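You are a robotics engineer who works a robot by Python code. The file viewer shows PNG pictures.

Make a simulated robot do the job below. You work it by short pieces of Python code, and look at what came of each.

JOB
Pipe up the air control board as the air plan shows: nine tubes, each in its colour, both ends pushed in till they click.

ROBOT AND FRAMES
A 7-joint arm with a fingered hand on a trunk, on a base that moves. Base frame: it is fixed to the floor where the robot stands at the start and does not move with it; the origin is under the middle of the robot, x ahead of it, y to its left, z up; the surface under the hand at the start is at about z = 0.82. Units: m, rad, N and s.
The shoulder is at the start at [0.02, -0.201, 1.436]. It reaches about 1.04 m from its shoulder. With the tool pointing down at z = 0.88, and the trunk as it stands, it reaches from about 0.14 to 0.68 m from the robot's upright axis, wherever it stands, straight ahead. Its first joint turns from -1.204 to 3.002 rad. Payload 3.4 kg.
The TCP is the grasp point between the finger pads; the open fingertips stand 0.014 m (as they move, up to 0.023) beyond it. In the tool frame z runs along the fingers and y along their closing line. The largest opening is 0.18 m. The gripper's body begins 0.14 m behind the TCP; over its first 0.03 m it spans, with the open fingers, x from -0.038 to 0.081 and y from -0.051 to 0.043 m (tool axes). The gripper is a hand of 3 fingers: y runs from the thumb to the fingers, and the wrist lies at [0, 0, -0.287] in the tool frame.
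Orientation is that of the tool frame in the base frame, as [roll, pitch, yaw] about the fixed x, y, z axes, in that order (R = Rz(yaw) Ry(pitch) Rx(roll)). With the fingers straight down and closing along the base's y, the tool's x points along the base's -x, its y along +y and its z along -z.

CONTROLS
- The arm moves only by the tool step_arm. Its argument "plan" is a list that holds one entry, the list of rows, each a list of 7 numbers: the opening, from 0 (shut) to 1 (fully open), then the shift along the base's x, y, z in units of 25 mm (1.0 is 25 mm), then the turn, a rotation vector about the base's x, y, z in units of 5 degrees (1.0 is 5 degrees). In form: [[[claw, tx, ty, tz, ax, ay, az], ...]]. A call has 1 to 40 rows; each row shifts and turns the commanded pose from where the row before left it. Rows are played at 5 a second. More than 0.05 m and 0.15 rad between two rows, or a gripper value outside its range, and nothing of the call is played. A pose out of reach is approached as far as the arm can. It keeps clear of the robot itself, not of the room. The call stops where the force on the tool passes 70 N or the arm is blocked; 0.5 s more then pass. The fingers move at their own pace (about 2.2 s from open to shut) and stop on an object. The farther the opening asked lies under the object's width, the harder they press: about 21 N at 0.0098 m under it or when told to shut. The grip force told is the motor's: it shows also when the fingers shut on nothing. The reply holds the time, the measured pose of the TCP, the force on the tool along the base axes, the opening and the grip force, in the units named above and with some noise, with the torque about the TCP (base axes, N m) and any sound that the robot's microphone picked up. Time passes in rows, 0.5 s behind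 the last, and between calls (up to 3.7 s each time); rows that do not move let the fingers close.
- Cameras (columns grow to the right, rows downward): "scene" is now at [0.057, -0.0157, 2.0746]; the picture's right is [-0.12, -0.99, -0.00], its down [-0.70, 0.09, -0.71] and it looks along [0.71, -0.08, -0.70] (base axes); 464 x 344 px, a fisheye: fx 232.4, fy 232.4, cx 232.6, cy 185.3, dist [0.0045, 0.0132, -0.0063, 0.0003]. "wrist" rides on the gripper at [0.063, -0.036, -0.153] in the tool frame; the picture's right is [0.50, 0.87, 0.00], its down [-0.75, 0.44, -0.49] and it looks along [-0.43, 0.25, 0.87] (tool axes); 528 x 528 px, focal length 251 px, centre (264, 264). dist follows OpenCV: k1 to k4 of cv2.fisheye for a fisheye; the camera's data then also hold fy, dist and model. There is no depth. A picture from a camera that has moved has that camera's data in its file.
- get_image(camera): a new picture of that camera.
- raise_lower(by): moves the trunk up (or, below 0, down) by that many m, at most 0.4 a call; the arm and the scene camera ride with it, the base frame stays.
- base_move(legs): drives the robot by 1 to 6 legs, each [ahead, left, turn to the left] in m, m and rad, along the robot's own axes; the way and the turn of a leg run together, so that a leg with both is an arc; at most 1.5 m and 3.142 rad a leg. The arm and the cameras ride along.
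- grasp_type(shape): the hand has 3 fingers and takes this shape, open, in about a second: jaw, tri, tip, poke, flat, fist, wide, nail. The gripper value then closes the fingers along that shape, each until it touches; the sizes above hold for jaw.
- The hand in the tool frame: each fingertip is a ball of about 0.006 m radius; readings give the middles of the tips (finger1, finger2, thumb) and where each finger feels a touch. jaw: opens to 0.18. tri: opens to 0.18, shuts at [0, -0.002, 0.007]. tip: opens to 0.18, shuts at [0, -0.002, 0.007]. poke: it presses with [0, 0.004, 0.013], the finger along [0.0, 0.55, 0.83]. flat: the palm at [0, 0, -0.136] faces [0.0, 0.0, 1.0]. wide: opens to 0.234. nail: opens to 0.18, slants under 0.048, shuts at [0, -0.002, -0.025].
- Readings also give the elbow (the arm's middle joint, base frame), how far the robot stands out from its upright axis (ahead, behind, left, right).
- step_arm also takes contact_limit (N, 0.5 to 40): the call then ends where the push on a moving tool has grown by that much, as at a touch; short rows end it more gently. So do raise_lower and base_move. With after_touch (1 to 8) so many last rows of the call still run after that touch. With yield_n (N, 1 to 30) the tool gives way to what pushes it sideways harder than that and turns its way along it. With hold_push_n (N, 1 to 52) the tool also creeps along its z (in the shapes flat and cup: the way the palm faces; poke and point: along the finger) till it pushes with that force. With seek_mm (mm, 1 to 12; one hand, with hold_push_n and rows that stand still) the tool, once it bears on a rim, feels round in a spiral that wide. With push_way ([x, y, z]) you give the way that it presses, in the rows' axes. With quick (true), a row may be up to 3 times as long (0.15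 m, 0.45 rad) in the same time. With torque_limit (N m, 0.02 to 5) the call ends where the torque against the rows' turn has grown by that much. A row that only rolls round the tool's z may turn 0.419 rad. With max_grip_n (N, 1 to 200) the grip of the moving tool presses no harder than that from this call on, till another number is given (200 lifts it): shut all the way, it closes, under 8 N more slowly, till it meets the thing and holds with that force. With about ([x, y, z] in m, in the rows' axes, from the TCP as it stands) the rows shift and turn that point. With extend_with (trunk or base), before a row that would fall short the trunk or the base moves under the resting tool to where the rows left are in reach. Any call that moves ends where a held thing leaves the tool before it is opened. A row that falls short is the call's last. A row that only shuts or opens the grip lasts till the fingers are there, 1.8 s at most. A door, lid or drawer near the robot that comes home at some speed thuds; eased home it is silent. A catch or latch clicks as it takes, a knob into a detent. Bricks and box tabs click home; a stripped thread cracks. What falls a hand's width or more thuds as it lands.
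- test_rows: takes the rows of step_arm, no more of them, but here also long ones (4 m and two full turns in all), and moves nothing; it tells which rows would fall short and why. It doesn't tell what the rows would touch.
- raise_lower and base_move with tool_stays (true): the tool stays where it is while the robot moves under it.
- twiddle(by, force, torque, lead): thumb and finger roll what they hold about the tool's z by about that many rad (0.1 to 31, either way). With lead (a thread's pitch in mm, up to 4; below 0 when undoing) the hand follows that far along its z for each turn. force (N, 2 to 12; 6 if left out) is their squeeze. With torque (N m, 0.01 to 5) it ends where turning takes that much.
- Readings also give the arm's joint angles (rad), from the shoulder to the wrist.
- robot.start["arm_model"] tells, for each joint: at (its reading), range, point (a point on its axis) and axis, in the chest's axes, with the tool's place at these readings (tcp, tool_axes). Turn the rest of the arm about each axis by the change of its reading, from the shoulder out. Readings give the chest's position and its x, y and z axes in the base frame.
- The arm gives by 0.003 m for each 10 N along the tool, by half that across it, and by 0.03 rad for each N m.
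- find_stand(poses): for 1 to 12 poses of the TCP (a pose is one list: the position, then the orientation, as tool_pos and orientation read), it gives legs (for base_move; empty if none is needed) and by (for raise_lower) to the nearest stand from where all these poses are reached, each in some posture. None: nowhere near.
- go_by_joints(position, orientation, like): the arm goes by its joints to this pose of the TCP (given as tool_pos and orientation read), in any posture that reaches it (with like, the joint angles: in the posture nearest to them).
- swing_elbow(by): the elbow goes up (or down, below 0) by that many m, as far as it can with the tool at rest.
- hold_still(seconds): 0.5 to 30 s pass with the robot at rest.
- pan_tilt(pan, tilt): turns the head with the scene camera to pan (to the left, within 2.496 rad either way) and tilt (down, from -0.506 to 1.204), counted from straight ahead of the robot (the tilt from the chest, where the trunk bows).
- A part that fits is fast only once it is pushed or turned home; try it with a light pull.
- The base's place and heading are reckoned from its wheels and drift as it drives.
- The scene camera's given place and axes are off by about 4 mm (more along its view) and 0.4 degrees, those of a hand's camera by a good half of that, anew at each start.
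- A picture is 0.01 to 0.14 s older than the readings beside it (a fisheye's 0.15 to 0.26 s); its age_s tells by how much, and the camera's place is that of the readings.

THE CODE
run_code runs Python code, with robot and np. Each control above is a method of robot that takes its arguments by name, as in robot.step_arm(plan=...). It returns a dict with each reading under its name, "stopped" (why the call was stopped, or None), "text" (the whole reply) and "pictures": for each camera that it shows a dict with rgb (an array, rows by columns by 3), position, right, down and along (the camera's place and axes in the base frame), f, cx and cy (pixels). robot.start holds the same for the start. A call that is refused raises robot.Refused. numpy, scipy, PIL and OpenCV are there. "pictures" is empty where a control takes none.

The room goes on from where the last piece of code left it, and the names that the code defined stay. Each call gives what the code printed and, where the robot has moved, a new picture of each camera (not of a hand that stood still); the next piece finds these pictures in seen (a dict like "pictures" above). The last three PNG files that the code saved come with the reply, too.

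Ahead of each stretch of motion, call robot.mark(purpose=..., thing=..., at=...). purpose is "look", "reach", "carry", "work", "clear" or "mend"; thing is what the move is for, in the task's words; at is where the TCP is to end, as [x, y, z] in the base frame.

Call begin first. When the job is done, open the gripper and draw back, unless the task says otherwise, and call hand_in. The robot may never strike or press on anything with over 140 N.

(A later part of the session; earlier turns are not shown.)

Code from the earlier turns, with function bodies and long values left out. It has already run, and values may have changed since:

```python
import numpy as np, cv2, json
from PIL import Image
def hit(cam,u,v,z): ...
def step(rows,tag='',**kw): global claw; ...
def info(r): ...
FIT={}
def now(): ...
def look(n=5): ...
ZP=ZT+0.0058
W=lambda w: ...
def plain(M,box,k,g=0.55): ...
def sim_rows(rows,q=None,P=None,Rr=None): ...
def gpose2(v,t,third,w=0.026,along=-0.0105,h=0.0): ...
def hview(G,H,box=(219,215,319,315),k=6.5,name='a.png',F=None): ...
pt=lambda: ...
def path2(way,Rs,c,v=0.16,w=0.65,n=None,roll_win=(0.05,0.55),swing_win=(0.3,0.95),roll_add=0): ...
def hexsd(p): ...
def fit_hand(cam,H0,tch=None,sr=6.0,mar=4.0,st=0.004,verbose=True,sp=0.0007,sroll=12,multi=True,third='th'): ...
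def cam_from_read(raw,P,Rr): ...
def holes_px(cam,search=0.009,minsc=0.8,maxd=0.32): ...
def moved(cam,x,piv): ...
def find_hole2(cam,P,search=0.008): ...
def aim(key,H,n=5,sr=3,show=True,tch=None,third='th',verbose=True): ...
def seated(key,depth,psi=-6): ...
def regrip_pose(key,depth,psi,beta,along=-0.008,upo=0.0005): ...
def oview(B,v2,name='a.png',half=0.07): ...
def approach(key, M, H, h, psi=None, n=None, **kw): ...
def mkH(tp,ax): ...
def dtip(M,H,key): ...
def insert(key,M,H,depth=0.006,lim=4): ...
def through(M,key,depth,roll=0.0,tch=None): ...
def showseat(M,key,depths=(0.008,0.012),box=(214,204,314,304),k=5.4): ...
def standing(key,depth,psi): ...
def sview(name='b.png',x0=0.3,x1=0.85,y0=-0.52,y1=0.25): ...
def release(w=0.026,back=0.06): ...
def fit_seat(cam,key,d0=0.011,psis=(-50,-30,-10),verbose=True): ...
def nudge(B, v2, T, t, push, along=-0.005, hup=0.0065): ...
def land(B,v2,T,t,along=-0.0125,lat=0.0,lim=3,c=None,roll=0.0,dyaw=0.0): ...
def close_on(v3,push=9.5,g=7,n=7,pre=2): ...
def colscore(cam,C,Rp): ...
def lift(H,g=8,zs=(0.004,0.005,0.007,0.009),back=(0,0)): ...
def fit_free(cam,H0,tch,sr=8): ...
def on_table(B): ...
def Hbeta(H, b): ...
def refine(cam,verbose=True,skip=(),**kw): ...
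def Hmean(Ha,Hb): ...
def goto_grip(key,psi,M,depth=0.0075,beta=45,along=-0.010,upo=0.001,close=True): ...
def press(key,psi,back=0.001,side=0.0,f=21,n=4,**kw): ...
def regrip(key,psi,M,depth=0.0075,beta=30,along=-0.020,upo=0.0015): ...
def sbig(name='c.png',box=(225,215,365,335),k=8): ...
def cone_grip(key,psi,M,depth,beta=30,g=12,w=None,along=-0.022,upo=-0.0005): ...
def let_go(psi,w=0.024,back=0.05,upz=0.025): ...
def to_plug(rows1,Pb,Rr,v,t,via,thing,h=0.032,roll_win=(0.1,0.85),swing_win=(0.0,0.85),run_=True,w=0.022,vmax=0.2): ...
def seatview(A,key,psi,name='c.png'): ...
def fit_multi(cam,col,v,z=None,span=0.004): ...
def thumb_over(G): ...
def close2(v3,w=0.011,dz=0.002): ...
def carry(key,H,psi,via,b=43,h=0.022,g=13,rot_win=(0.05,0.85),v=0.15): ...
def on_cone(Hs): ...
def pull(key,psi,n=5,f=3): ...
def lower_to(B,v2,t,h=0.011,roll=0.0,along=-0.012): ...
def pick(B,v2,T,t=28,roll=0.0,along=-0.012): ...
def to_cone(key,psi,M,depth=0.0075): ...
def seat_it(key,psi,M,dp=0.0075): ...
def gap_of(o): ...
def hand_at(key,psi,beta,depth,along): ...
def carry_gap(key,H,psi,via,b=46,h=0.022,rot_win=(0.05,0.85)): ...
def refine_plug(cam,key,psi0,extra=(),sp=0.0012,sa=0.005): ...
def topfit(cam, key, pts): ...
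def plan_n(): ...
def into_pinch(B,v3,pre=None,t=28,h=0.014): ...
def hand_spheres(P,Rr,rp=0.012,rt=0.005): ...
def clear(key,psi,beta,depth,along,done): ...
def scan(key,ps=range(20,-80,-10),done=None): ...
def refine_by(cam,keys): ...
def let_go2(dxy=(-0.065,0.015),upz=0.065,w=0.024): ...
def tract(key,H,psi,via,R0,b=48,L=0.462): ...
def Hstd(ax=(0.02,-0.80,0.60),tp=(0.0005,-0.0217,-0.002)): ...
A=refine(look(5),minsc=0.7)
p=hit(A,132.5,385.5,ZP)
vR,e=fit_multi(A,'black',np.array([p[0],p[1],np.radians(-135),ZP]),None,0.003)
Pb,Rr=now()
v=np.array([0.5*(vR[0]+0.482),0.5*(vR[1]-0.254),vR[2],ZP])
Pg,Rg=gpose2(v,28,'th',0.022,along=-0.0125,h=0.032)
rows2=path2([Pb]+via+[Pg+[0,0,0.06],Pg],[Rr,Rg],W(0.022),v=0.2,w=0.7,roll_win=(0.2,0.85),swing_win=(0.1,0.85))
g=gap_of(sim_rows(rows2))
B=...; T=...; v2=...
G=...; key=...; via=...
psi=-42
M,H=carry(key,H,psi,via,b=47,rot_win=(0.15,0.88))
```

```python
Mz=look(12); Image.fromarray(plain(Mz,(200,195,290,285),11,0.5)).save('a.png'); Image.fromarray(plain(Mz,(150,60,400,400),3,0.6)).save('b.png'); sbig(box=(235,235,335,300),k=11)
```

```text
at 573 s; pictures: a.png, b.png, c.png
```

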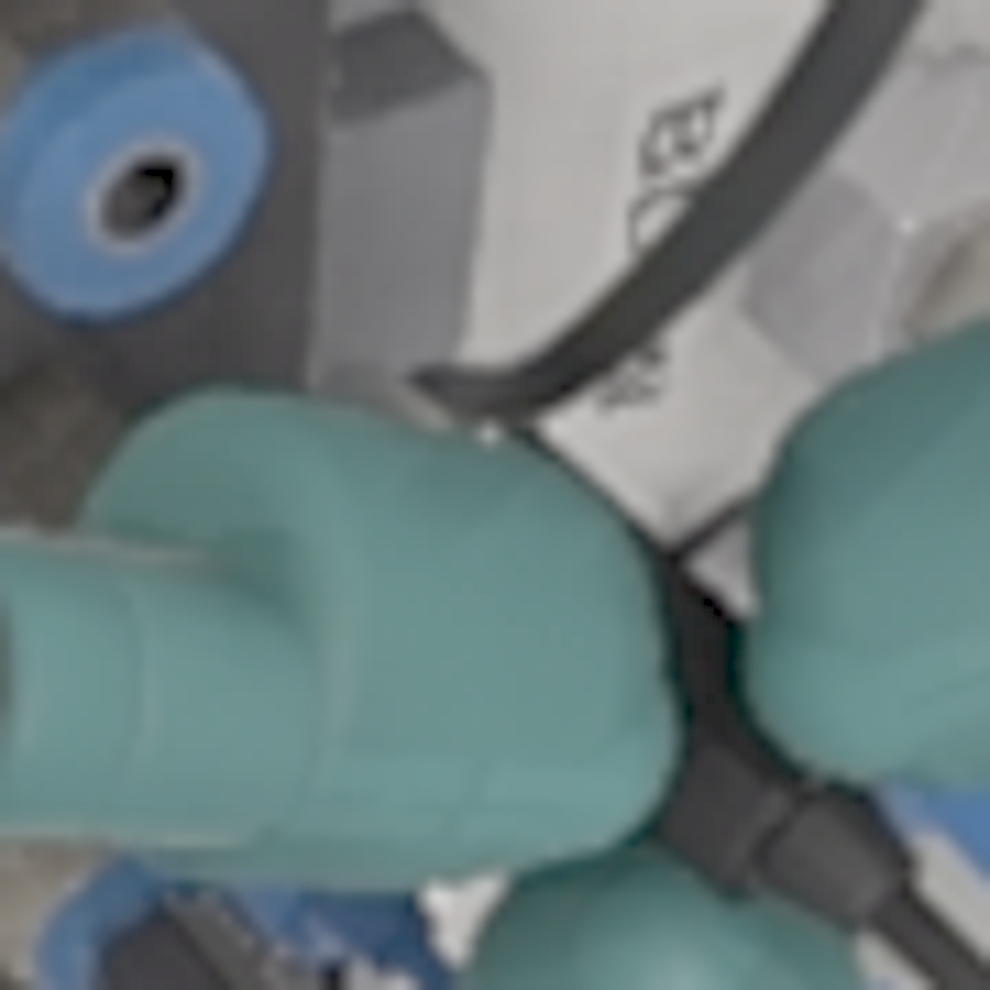

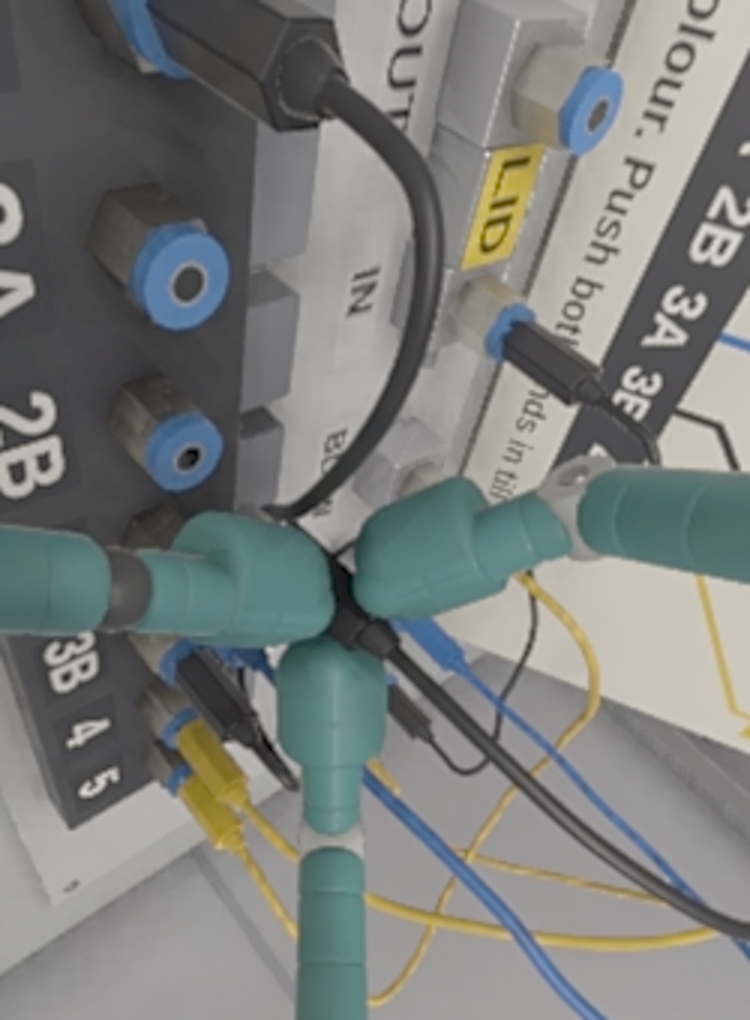

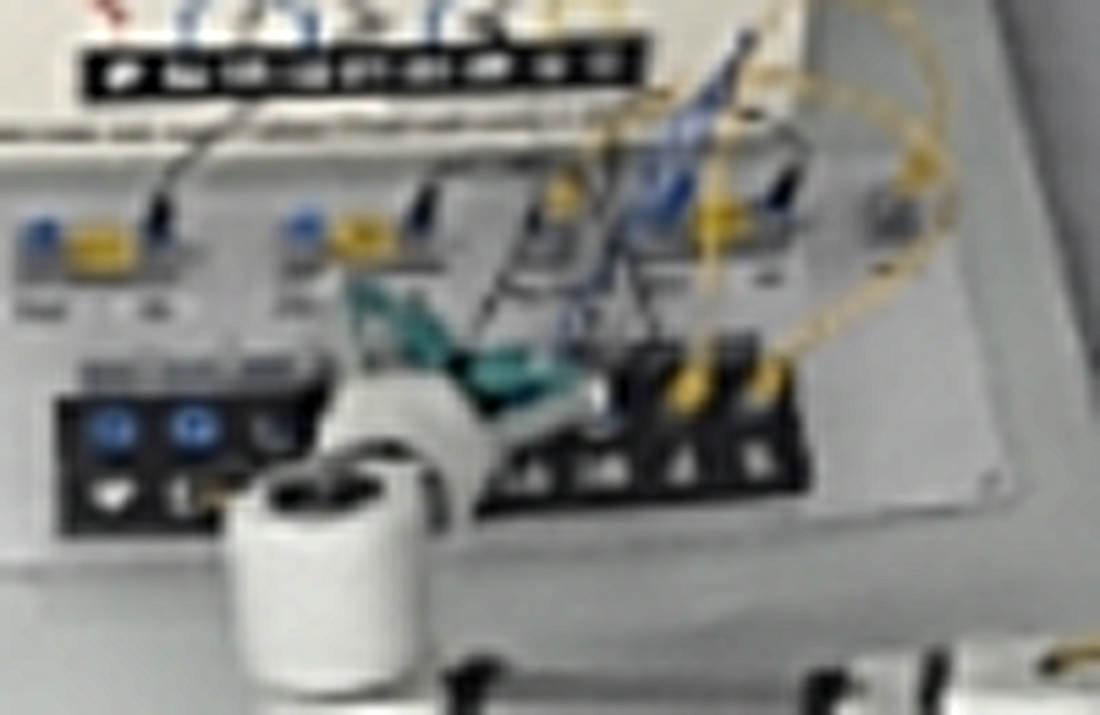

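```python
d=np.array([-0.020,0.002,-0.002]); robot.mark(purpose='mend',thing='free the LID IN tube from under the held plug',at=(now()[0]+d).tolist())
r=step([[0,*(d*w_/0.025),0,0,0] for w_ in (0.25,0.3,0.28,0.17)]); info(r)
H_=H; M,H,F,d=aim(key,H,sr=4); Image.fromarray(plain(M,(150,60,400,400),3,0.6)).save('b.png')
```

```text
t 574.4 stop: None pos [0.6313, -0.1581, 0.9016] F [0.3, 0.3, 0.1] T [0.01, -0.04, -0.01] w 0.0116 ff 12.8 q [0.668, 0.904, -1.583, 1.927, -0.047, -1.475, 2.053] elb [0.2821, -0.3144, 1.227]
  tips [[0.0115, 0.0044, -0.0256], [-0.0111, 0.0028, -0.0256], [0.0, -0.0055, -0.03]] {'touch': [[0.0059, 0.0051, -0.0226], [-0.0065, 0.0052, -0.0219], [0.0004, -0.0058, -0.023]]}
refine [-0.4 -0.2  0.5] [-0.03  0.04  0.09] {'2A': [0.1, 0.1], '2B': [-0.1, 0.1], 'LO': [0.0, -0.1]}
shift [ 0.6 -0.5 -0.2] rot [-4.3  8.  -0.5] e 0.53 axis [ 0.032 -0.749  0.661] beta 48.6 tip [  1.3 -22.5   1. ] touch [[-10.2, -5.7, -0.7], [-10.2, 6.7, -1.0], [-2.5, -0.1, 7.0]]
tip-F mm [-18.2   4.3  17.5] axis tilt deg [-0.7  1.9]
at 575 s; pictures: scene, wrist, a.png, b.png
```

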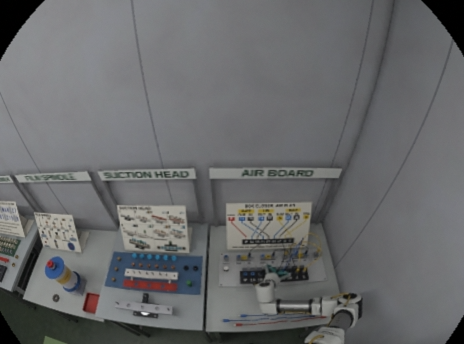

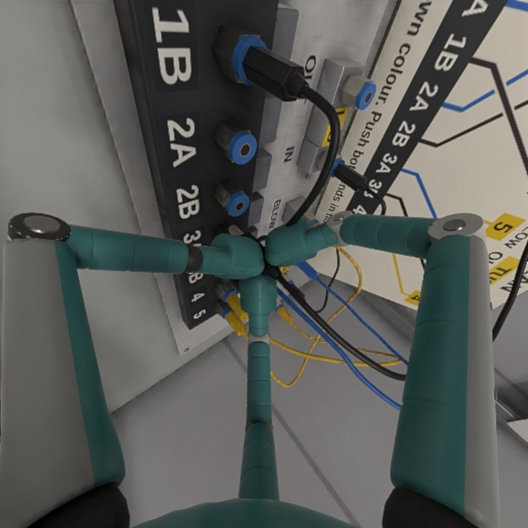

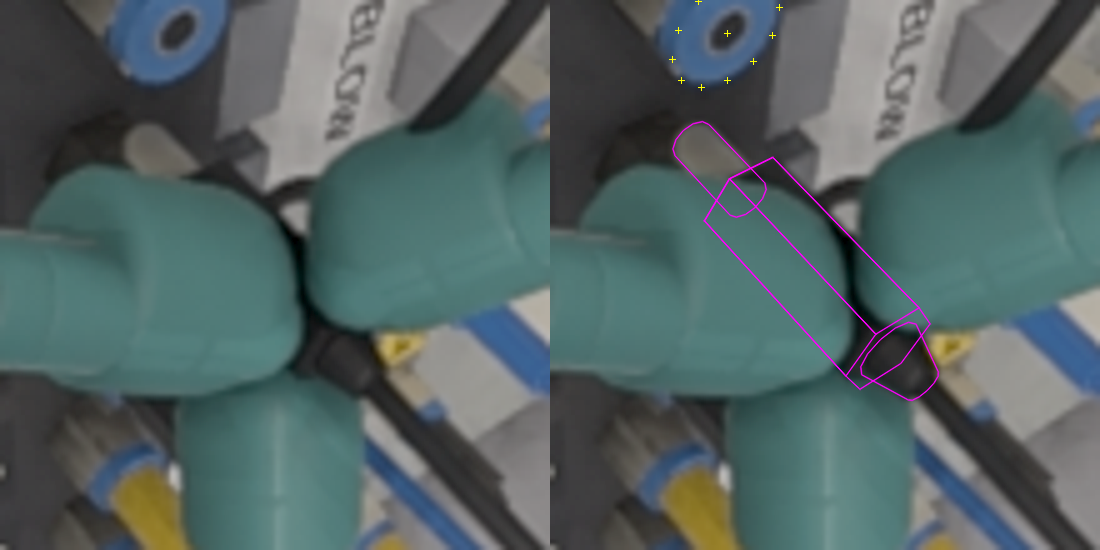

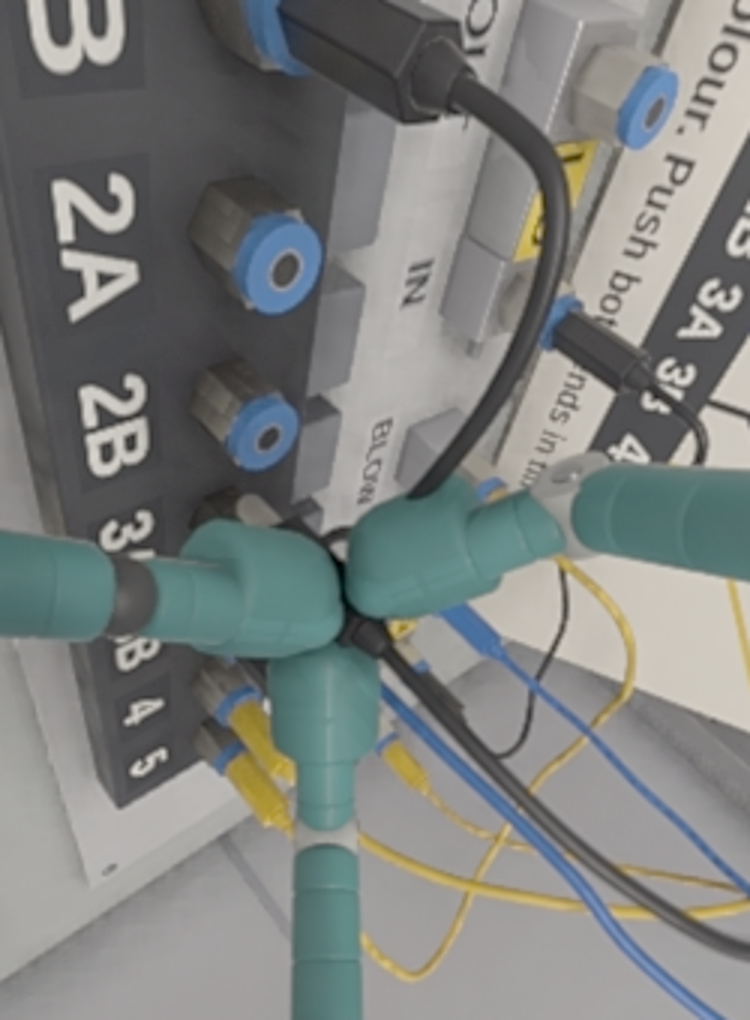

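```python
robot.mark(purpose='carry',thing='black plug to port 2B',at=(FIT[key]+[0.008,-0.008,0.02]).tolist())
r=approach(key,M,H,0.004); H_=H; M,H,F,d=aim(key,H,sr=3); d_=dtip(M,H_,key)
```

```text
t 576.5 stop: None pos [0.6505, -0.1611, 0.8896] F [0.5, 0.4, 0.1] T [-0.04, 0.01, -0.04] w 0.007 ff 13.2 q [0.672, 0.859, -1.583, 1.836, -0.059, -1.454, 2.04] elb [0.2894, -0.306, 1.2179]
  tips [[0.0106, 0.0031, -0.0248], [-0.0109, 0.0049, -0.0243], [0.0, -0.0033, -0.0301]] {'touch': [[0.0064, 0.0048, -0.0199], [-0.0055, 0.0045, -0.0184], [-0.0004, -0.0022, -0.0237]]}
refine [ 0.1 -0.3  0.5] [-0.04 -0.08  0.03] {'2A': [0.0, 0.1], 'LO': [0.0, -0.0]}
shift [ 0.9  0.5 -1.4] rot [0.6 1.6 2.8] e 0.69 axis [-0.017 -0.73   0.683] beta 46.9 tip [ -0.5 -21.7   3.2] touch [[-9.4, -6.2, -1.3], [-7.9, 5.7, -2.1], [-6.7, 0.5, 6.3]]
tip-F mm [ 1.2 -2.5  3.4] axis tilt deg [-0.5 -3.2]
tip-F mm [0.5 0.2 4.3] tilt [-0.2  0. ]
at 577 s; pictures: scene, wrist, a.png
```

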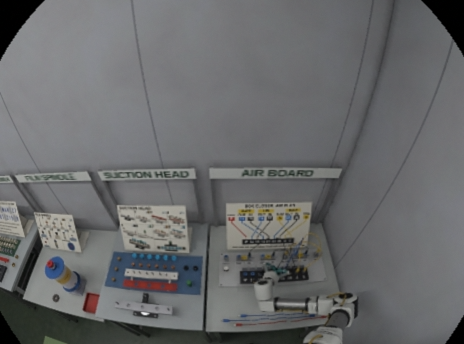

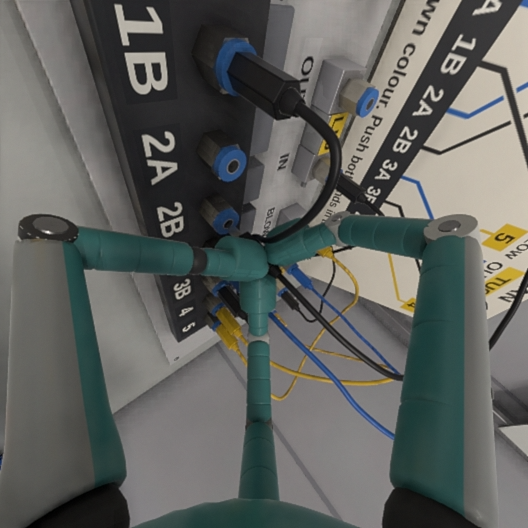

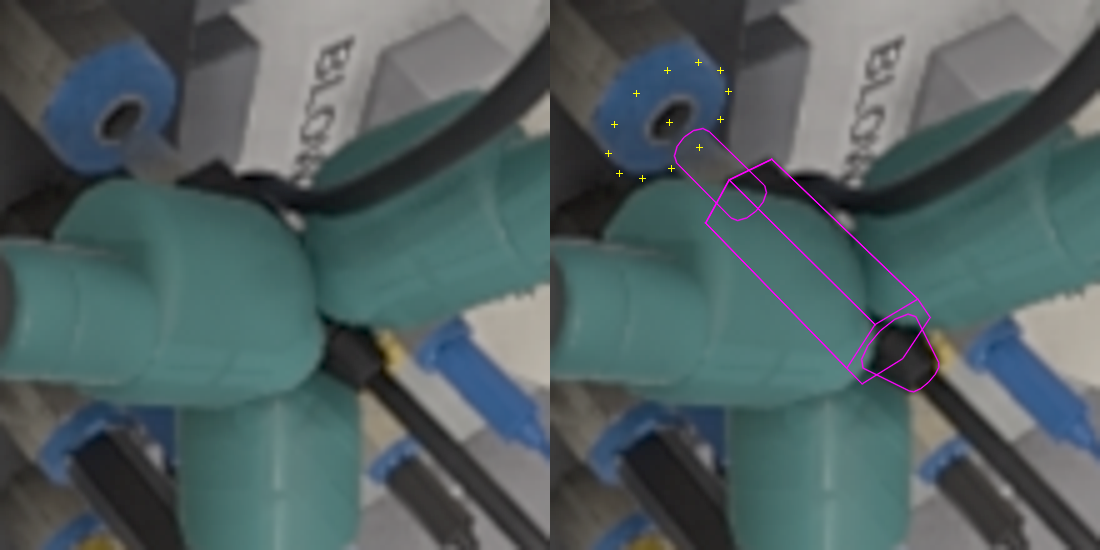

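```python
H=Hmean(H,H_); M,d=insert(key,M,H,depth=0.0115,lim=8.5)
```

```text
tip-F mm [ 0.8 -1.1  3.8] tilt [-0.3 -1.6]
t 578.7 stop: None pos [0.6494, -0.1607, 0.8793] F [0.2, -1.0, 4.9] T [0.04, 0.03, 0.02] w 0.0049 ff 13.0 q [0.656, 0.846, -1.583, 1.808, -0.073, -1.438, 2.051] elb [0.2885, -0.3002, 1.2153]
  tips [[0.0105, 0.0041, -0.0243], [-0.0109, 0.0049, -0.0243], [-0.0003, -0.0027, -0.0297]] {'touch': [[0.0066, 0.0062, -0.0192], [-0.0063, 0.0059, -0.0177], [0.0011, 0.0001, -0.0234]]}
refine [ 0.5  0.4 -0. ] [ 0.05 -0.02  0.06] {'2A': [0.1, -0.0], 'LO': [-0.0, -0.0]}
tip-F mm [-0.6 -0.4 -6.3] tilt [-0.2 -1.5]
at 579 s; pictures: scene, wrist, a.png
```

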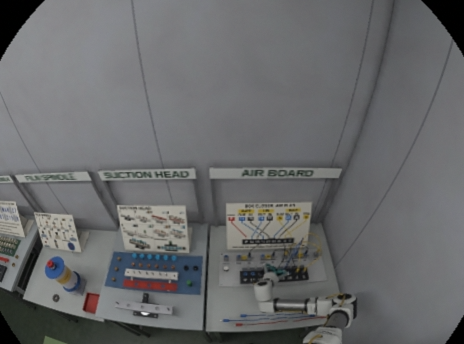

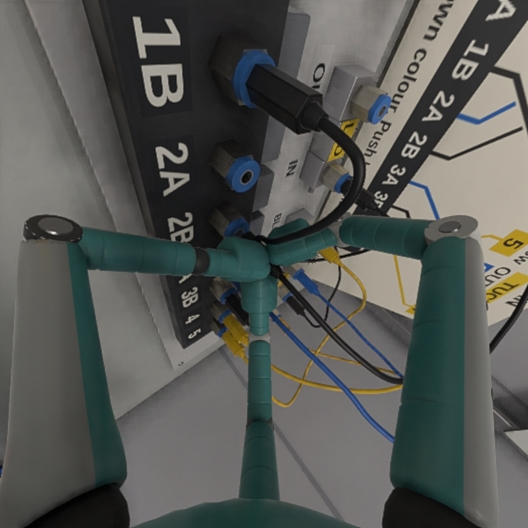

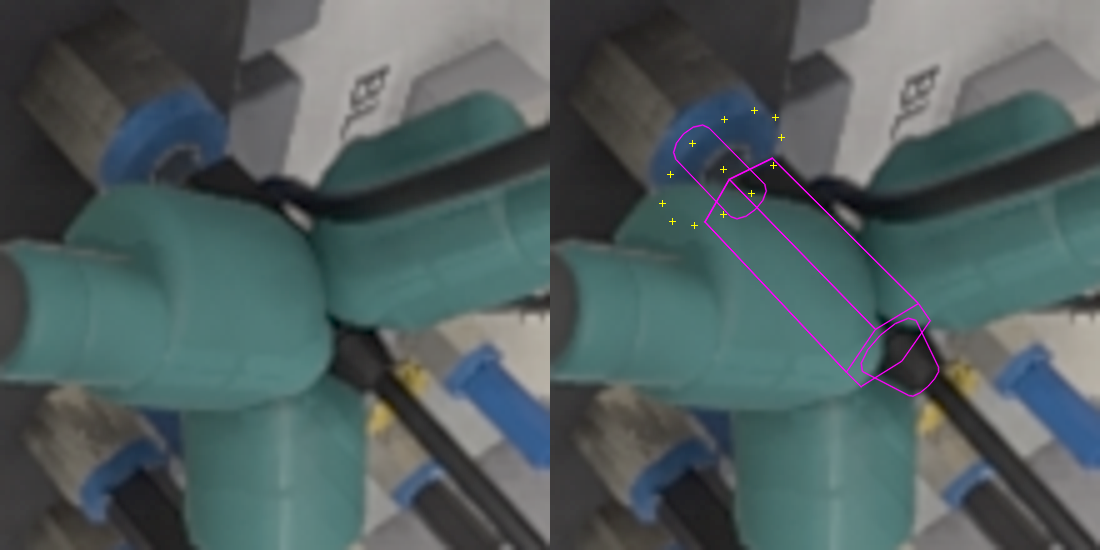

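```python
M,dp=to_cone(key,psi,M)
```

```text
min wall gap elbow 0.124 wrist 0.404 err 0.0000 min|q6| 1.39 end q [ 0.75  0.89 -1.44  1.86  0.4  -1.39  1.91] elb [ 0.3  -0.32  1.24]
t 580.3 stop: None pos [0.6442, -0.1564, 0.8813] F [-0.5, 0.0, 0.5] T [-0.04, 0.03, 0.01] w 0.0173 ff 0.1 q [0.74, 0.89, -1.459, 1.873, 0.375, -1.395, 1.943] elb [0.302, -0.3134, 1.2412]
  tips [[0.0129, 0.0079, -0.0245], [-0.0125, 0.0081, -0.0255], [0.0002, -0.0155, -0.0242]] {}
refine [-0.8  0.1  0.5] [ 0.04 -0.03  0.14] {'2A': [-0.2, 0.1], 'LO': [0.1, -0.0]}
tips in plug frame [[-21.3, -12.9, -1.9], [-22.3, 12.5, -1.6], [-9.4, -0.2, 18.2]]
  touches in plug frame []
left [-0.1  0.1  1.6]
2B depth 3.0 mm psi -39 tilt [-1.5  0.3] e 0.32
at 580 s; pictures: scene, wrist, a.png
```

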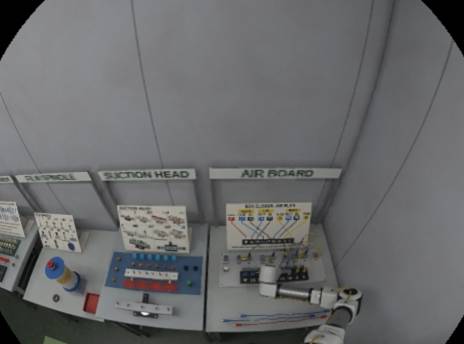

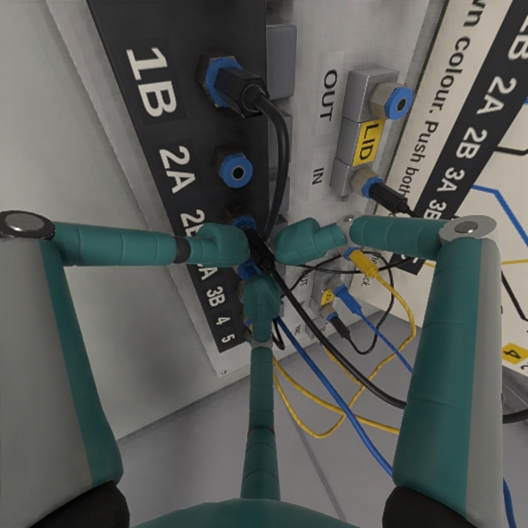

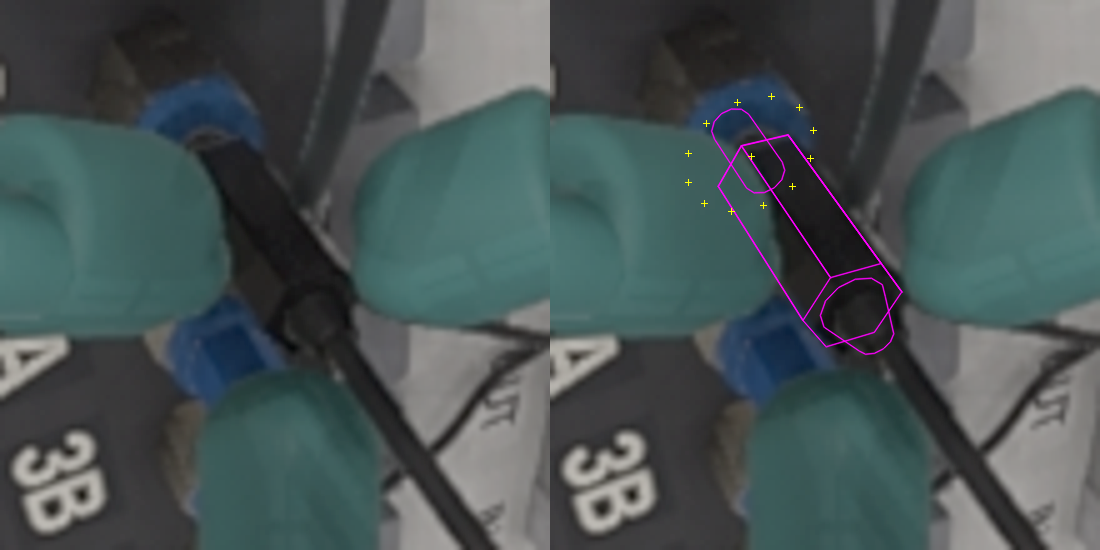

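```python
M,heard=seat_it(key,psi,M,dp=0.0060); print(heard)
```

```text
t 581.8 stop: None pos [0.6441, -0.156, 0.8857] F [0.6, -0.4, 1.6] T [0.0, 0.01, -0.01] w 0.0005 ff 11.9 q [0.744, 0.89, -1.457, 1.878, 0.38, -1.403, 1.941] elb [0.3022, -0.313, 1.2421]
  tips [[0.0073, 0.0049, -0.0253], [-0.008, 0.0034, -0.0247], [-0.0004, -0.0016, -0.0279]] {'mean force': [-0.05, 0.12, 1.12], 'touch': [[0.0028, 0.0031, -0.0184], [-0.0028, 0.0052, -0.0202], [-0.0003, 0.0002, -0.0207]]}
refine [-0.5  0.6  0.6] [ 0.15 -0.16  0.2 ] {'2A': [-0.2, 0.1], 'LO': [0.2, -0.0]}
tips in plug frame [[-22.2, -8.2, 1.5], [-20.9, 7.1, 2.6], [-21.2, -0.5, 8.5]]
  touches in plug frame [[-15.3, -3.7, -0.3], [-17.9, 1.9, -1.3], [-15.8, -0.6, 3.3]]
finger sep 15.3 along -21.5 ok True
pair lateral -0.5 up 2.1
t 583.6 stop: None pos [0.6459, -0.1555, 0.8777] F [-2.7, 0.2, 19.9] T [0.07, 0.05, -0.03] w 0.0024 ff 12.0 q [0.73, 0.88, -1.456, 1.848, 0.363, -1.381, 1.944] elb [0.3022, -0.3092, 1.2332]
  tips [[0.0069, 0.0057, -0.0261], [-0.0081, 0.0062, -0.0258], [0.0005, 0.0001, -0.0293]] {'mean force': [-0.96, 0.02, 13.7], 'touch': [[0.003, 0.0053, -0.0202], [-0.0035, 0.0067, -0.0207], [0.0004, 0.0015, -0.0227]], 'heard': 'snap'}
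side force along heading -0.7, across -0.6
refine [ 0.3  0.8 -0.1] [ 0.14 -0.05  0.19] {'2A': [0.0, -0.0], 'LO': [0.0, -0.1]}
tips in plug frame [[-22.0, -8.1, 0.9], [-21.9, 6.9, 0.4], [-21.9, -1.7, 7.4]]
  touches in plug frame [[-16.6, -4.2, -1.7], [-17.7, 2.3, -2.6], [-16.9, -1.6, 2.9]]
snap
at 584 s; pictures: scene, wrist, a.png
```

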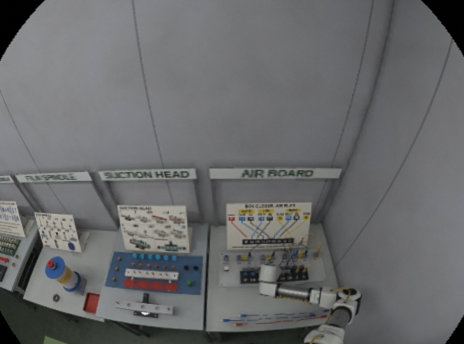

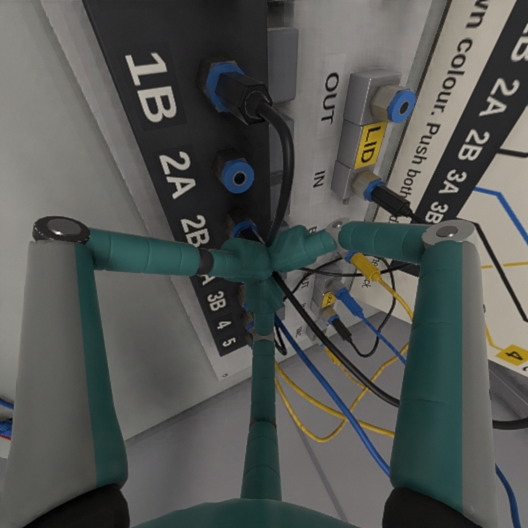

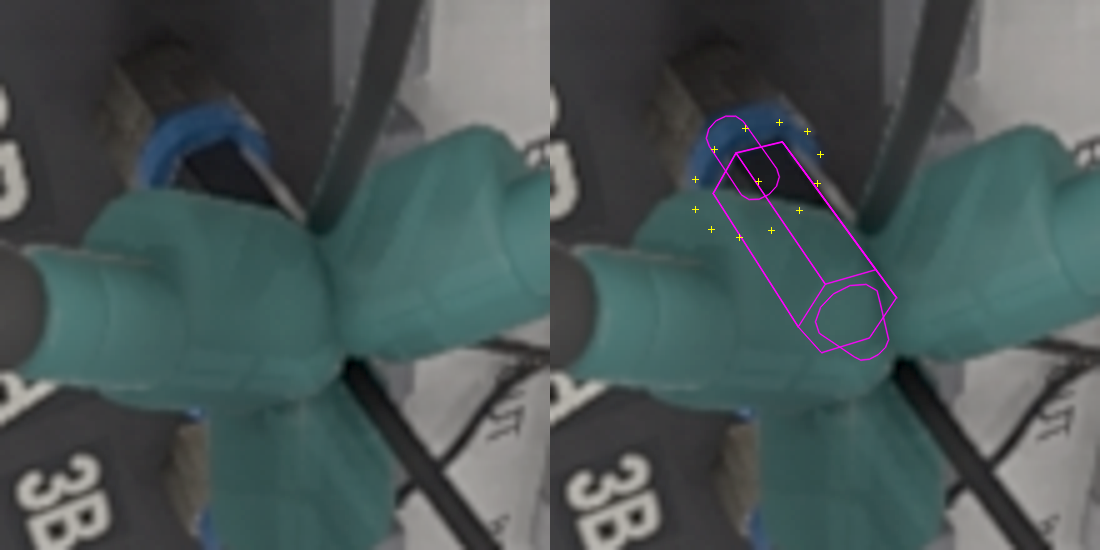

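```python
M,Hs=pull(key,psi,n=4)
r=step(let_go2(dxy=(-0.065,0.02),upz=0.06)); info(r)
A=refine(look(5),minsc=0.7); seatview(A,key,psi); S=sview()
Image.fromarray(cv2.resize(A['rgb'],None,fx=2,fy=2,interpolation=cv2.INTER_CUBIC)).save('a.png')
```

```text
t 585.0 stop: None pos [0.6451, -0.1571, 0.886] F [-0.7, -0.5, -0.7] T [-0.06, -0.05, 0.02] w 0.0 ff 10.0 q [0.733, 0.892, -1.445, 1.88, 0.375, -1.408, 1.936] elb [0.2993, -0.3113, 1.2416]
  tips [[0.0062, 0.0019, -0.0239], [-0.0068, 0.0023, -0.0235], [-0.0002, -0.0021, -0.0254]] {'mean force': [0.49, 0.14, 4.18]}
refine [-1.3  0.6 -0.2] [0.11 0.12 0.04] {'2A': [-0.2, -0.0], 'LO': [0.1, 0.0]}
tips in plug frame [[-25.9, -6.4, 2.7], [-25.8, 6.6, 2.2], [-25.2, 0.0, 7.0]]
  touches in plug frame []
t 587.4 stop: None pos [0.5793, -0.135, 0.948] F [0.5, 0.3, -0.3] T [0.06, 0.0, 0.0] w 0.0236 ff 0.1 q [0.721, 0.99, -1.436, 2.192, 0.374, -1.604, 2.018] elb [0.279, -0.3412, 1.259]
  tips [[0.0149, 0.0085, -0.0241], [-0.0158, 0.0093, -0.0242], [-0.0003, -0.0189, -0.0248]] {}
refine [0.  0.1 0. ] [ 0.04 -0.    0.09] {'2A': [-0.0, 0.0], 'LO': [0.0, -0.0]}
2B depth 11.3 mm psi 22 tilt [-1.5 -0.2] e 0.52
at 587 s; pictures: scene, wrist, c.png, b.png, a.png
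```

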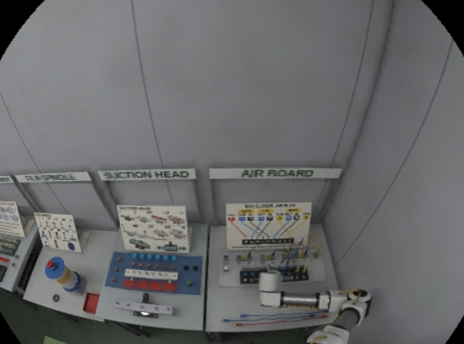

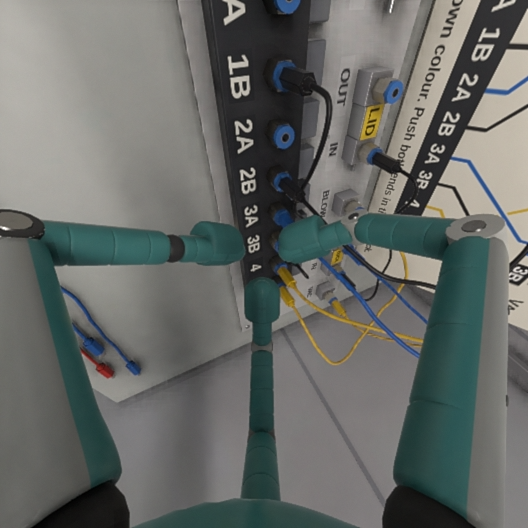

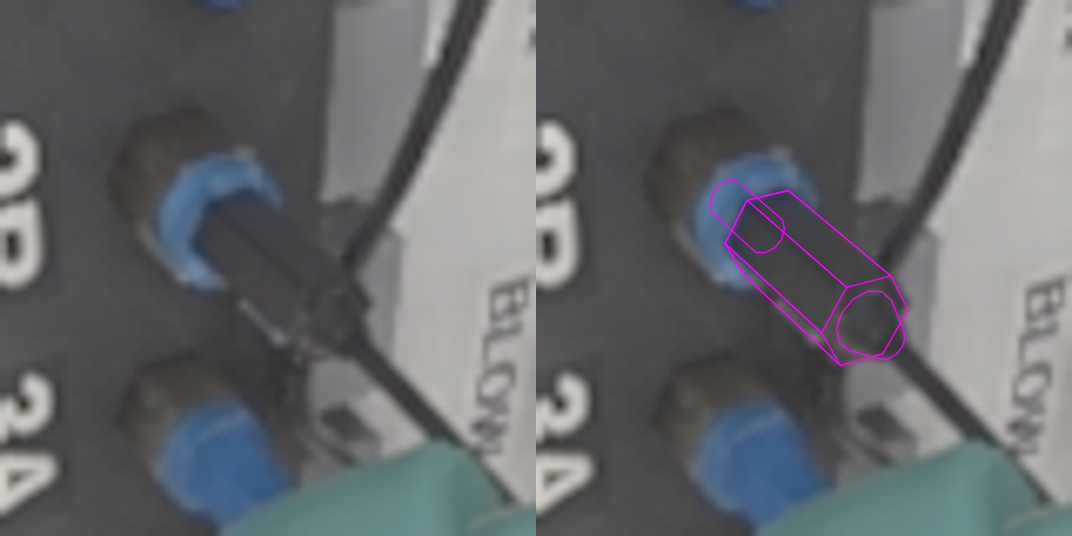

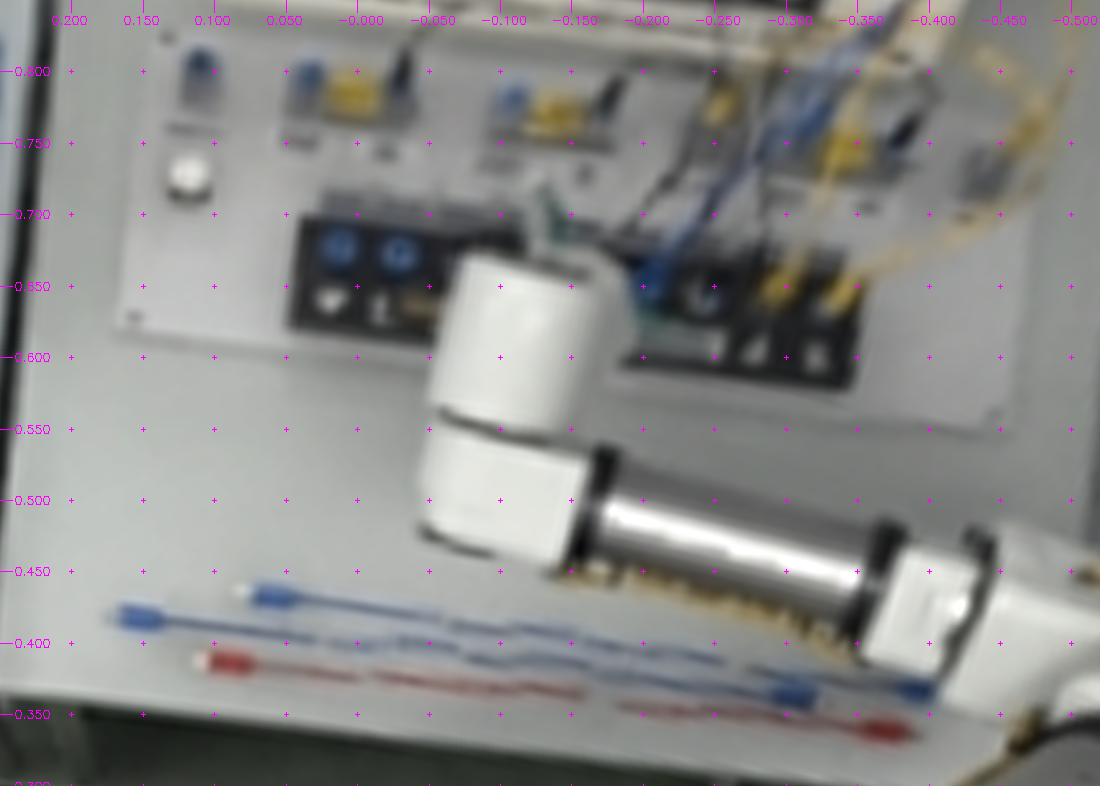

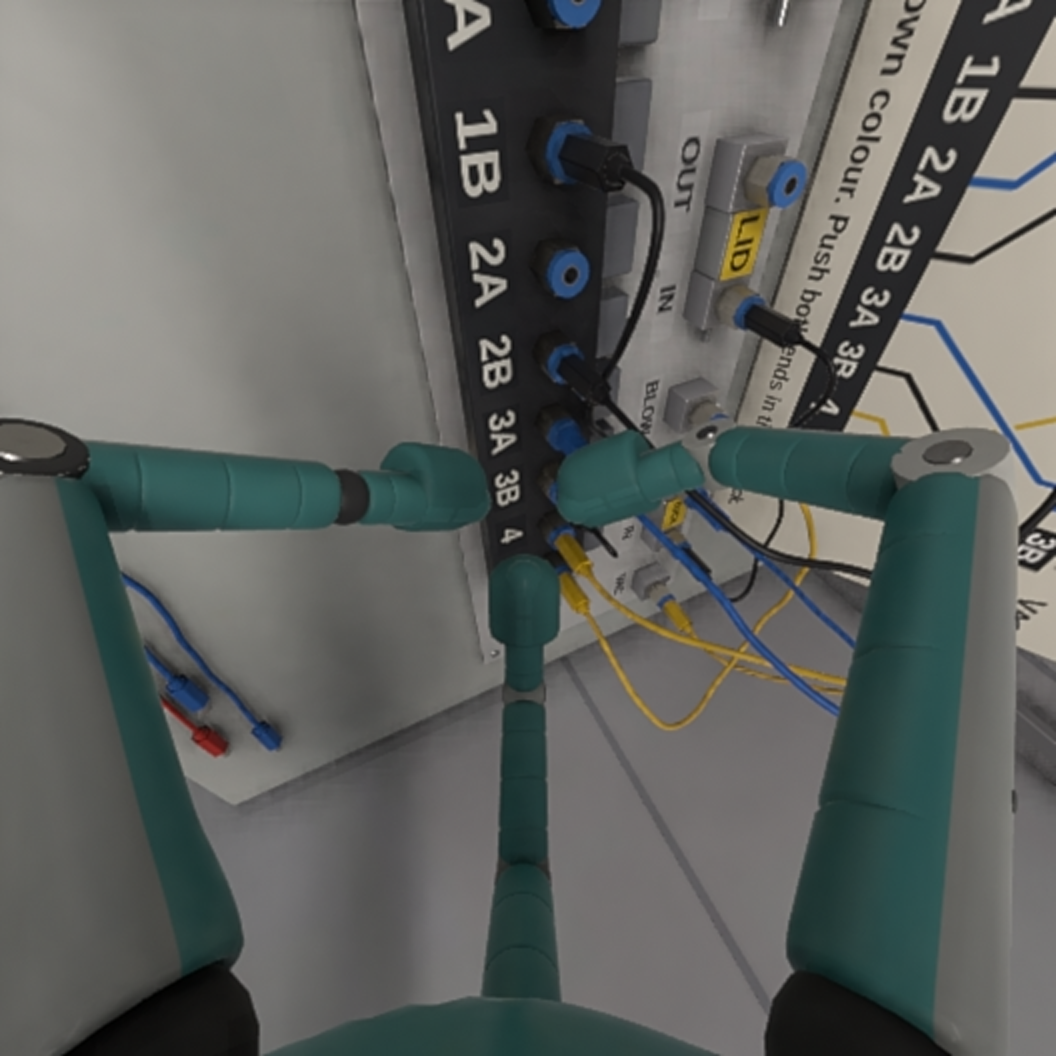

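```python
A2B=A; COL='blue'
Pb,Rr=now(); v=np.array([0.4315,0.0565,np.radians(82.5),ZP])
Pg,Rg=gpose2(v,28,'th',0.022,along=-0.0125,h=0.032); via=[np.array([0.48,-0.07,0.96])]
rows2=path2([Pb]+via+[Pg+[0,0,0.06],Pg],[Rr,Rg],W(0.022),v=0.2,w=0.7,roll_win=(0.1,0.85),swing_win=(0.1,0.85)); g=gap_of(sim_rows(rows2)); print(g)
if g>0.04: A,B,v2,T=to_plug([],Pb,Rr,v,28,via,'left plug of a blue tube',swing_win=(0.1,0.85))
S=sbig(box=(235,215,335,295),k=11)
```

```text
min wall gap elbow 0.063 wrist 0.373 err 0.0002 min|q6| 0.87 end q [ 0.31  0.99 -1.2   2.16  0.81 -0.87  2.77] elb [ 0.2  -0.34  1.21]
0.06321538222114832
0 16
min wall gap elbow 0.063 wrist 0.373 err 0.0002 min|q6| 0.87 end q [ 0.31  0.99 -1.2   2.16  0.81 -0.87  2.77] elb [ 0.2  -0.34  1.21]
every row is in reach
t 591.1 stop: None pos [0.4316, 0.0611, 0.8371] F [0.7, 0.2, 0.7] T [-0.01, 0.02, -0.01] w 0.0221 ff 0.1 q [0.325, 1.0, -1.22, 2.166, 0.799, -0.869, 2.784] elb [0.2022, -0.3427, 1.2157]
  tips [[0.0149, 0.0085, -0.0241], [-0.0143, 0.008, -0.0249], [-0.0009, -0.0173, -0.025]] {}
plug [0.4291 0.0581] 85.6 e 0.57 tips(al,lat,up) mm [[-15.3, -15.9, 29.7], [-13.7, 13.3, 30.6], [7.9, -1.2, 42.5]]
at 591 s; pictures: scene, wrist, b.png, a.png, c.png
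```

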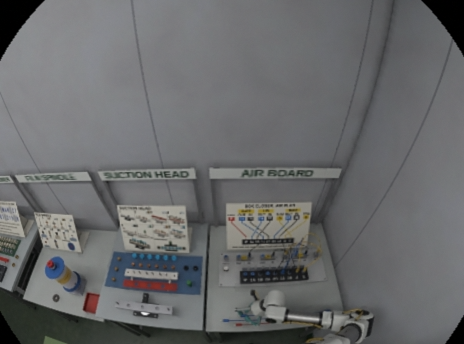

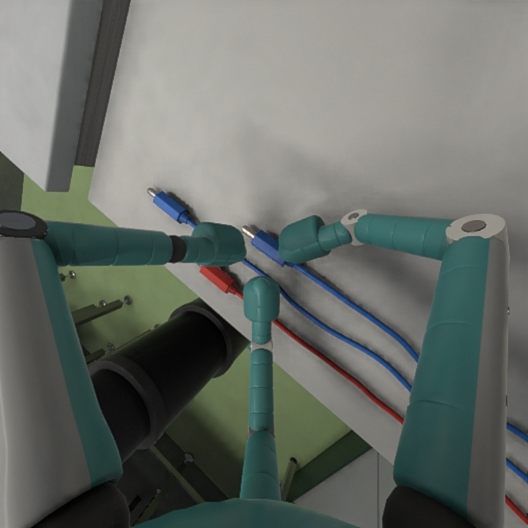

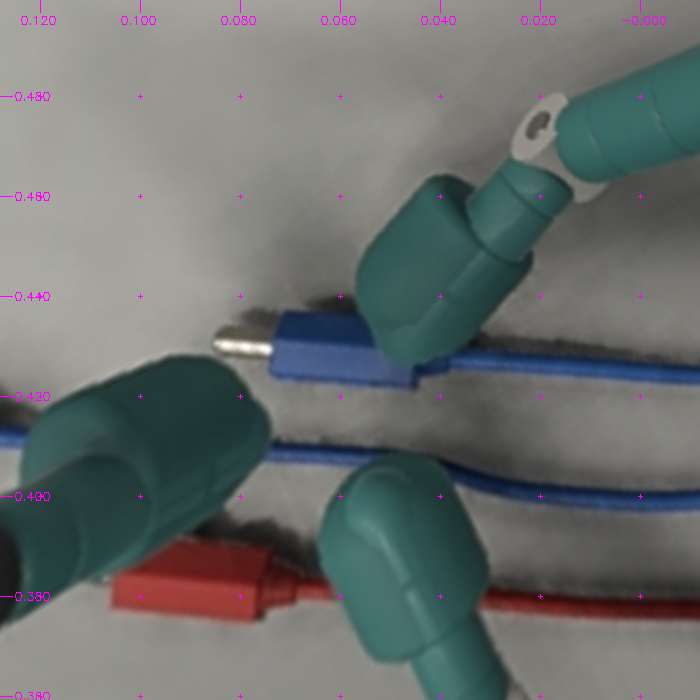

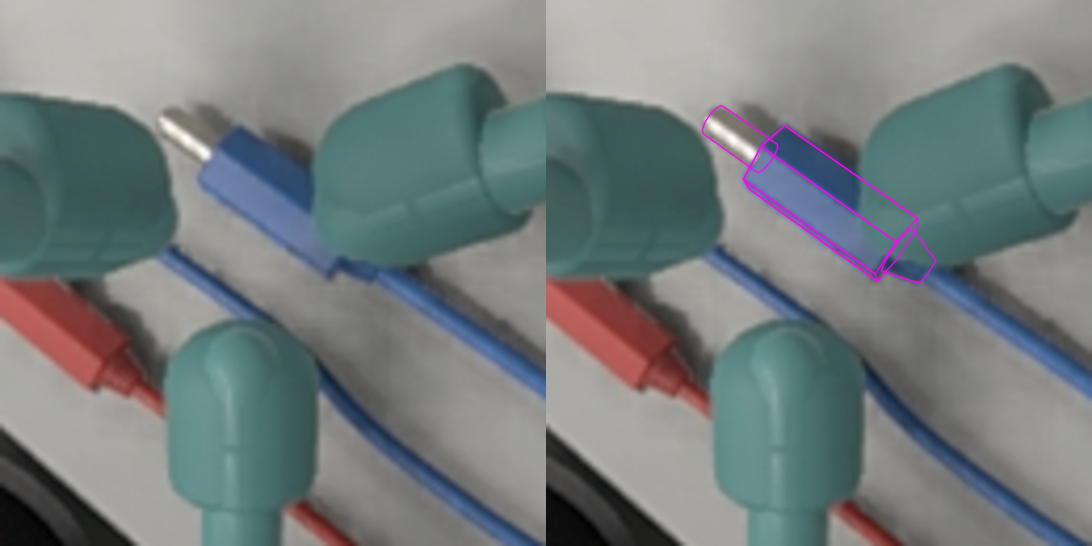

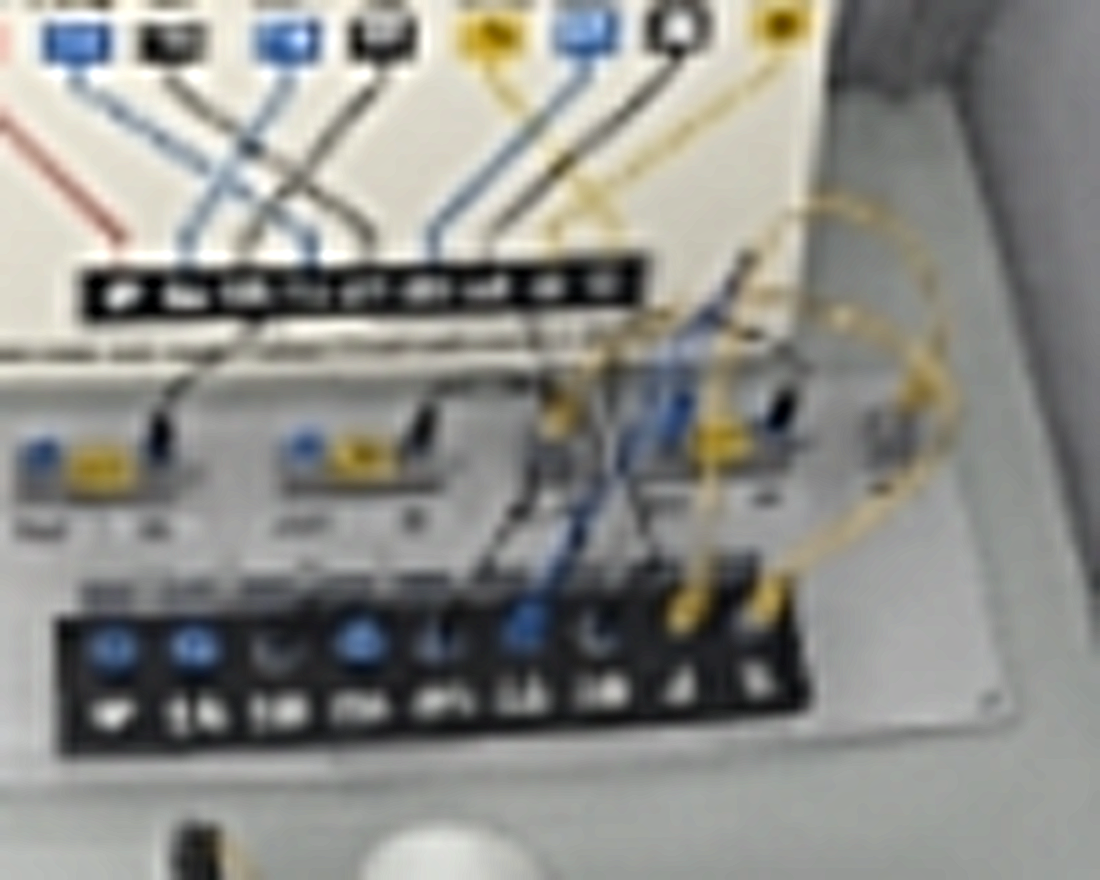

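```python
B,v2,T=nudge(B,v2,T,28,-0.016,along=-0.007,hup=0.007)
```

```text
min wall gap elbow 0.089 wrist 0.384 err 0.0002 min|q6| 0.84 end q [ 0.38  0.94 -1.24  2.05  0.89 -0.85  2.66] elb [ 0.22 -0.33  1.2 ]
t 594.3 stop: None pos [0.4504, 0.0667, 0.8167] F [-0.2, -0.8, 0.4] T [0.0, -0.02, -0.01] w 0.0221 ff 0.1 q [0.365, 0.935, -1.23, 2.063, 0.873, -0.866, 2.676] elb [0.2205, -0.3247, 1.202]
  tips [[0.0149, 0.0085, -0.0241], [-0.0143, 0.008, -0.0249], [-0.0009, -0.0173, -0.025]] {}
plug [0.4456 0.0554] 74.3 e 0.71 tips(al,lat,up) mm [[-1.1, -18.7, 8.0], [-6.7, 10.0, 9.0], [17.8, 1.1, 21.0]]
at 594 s; pictures: scene, wrist, b.png, a.png
```

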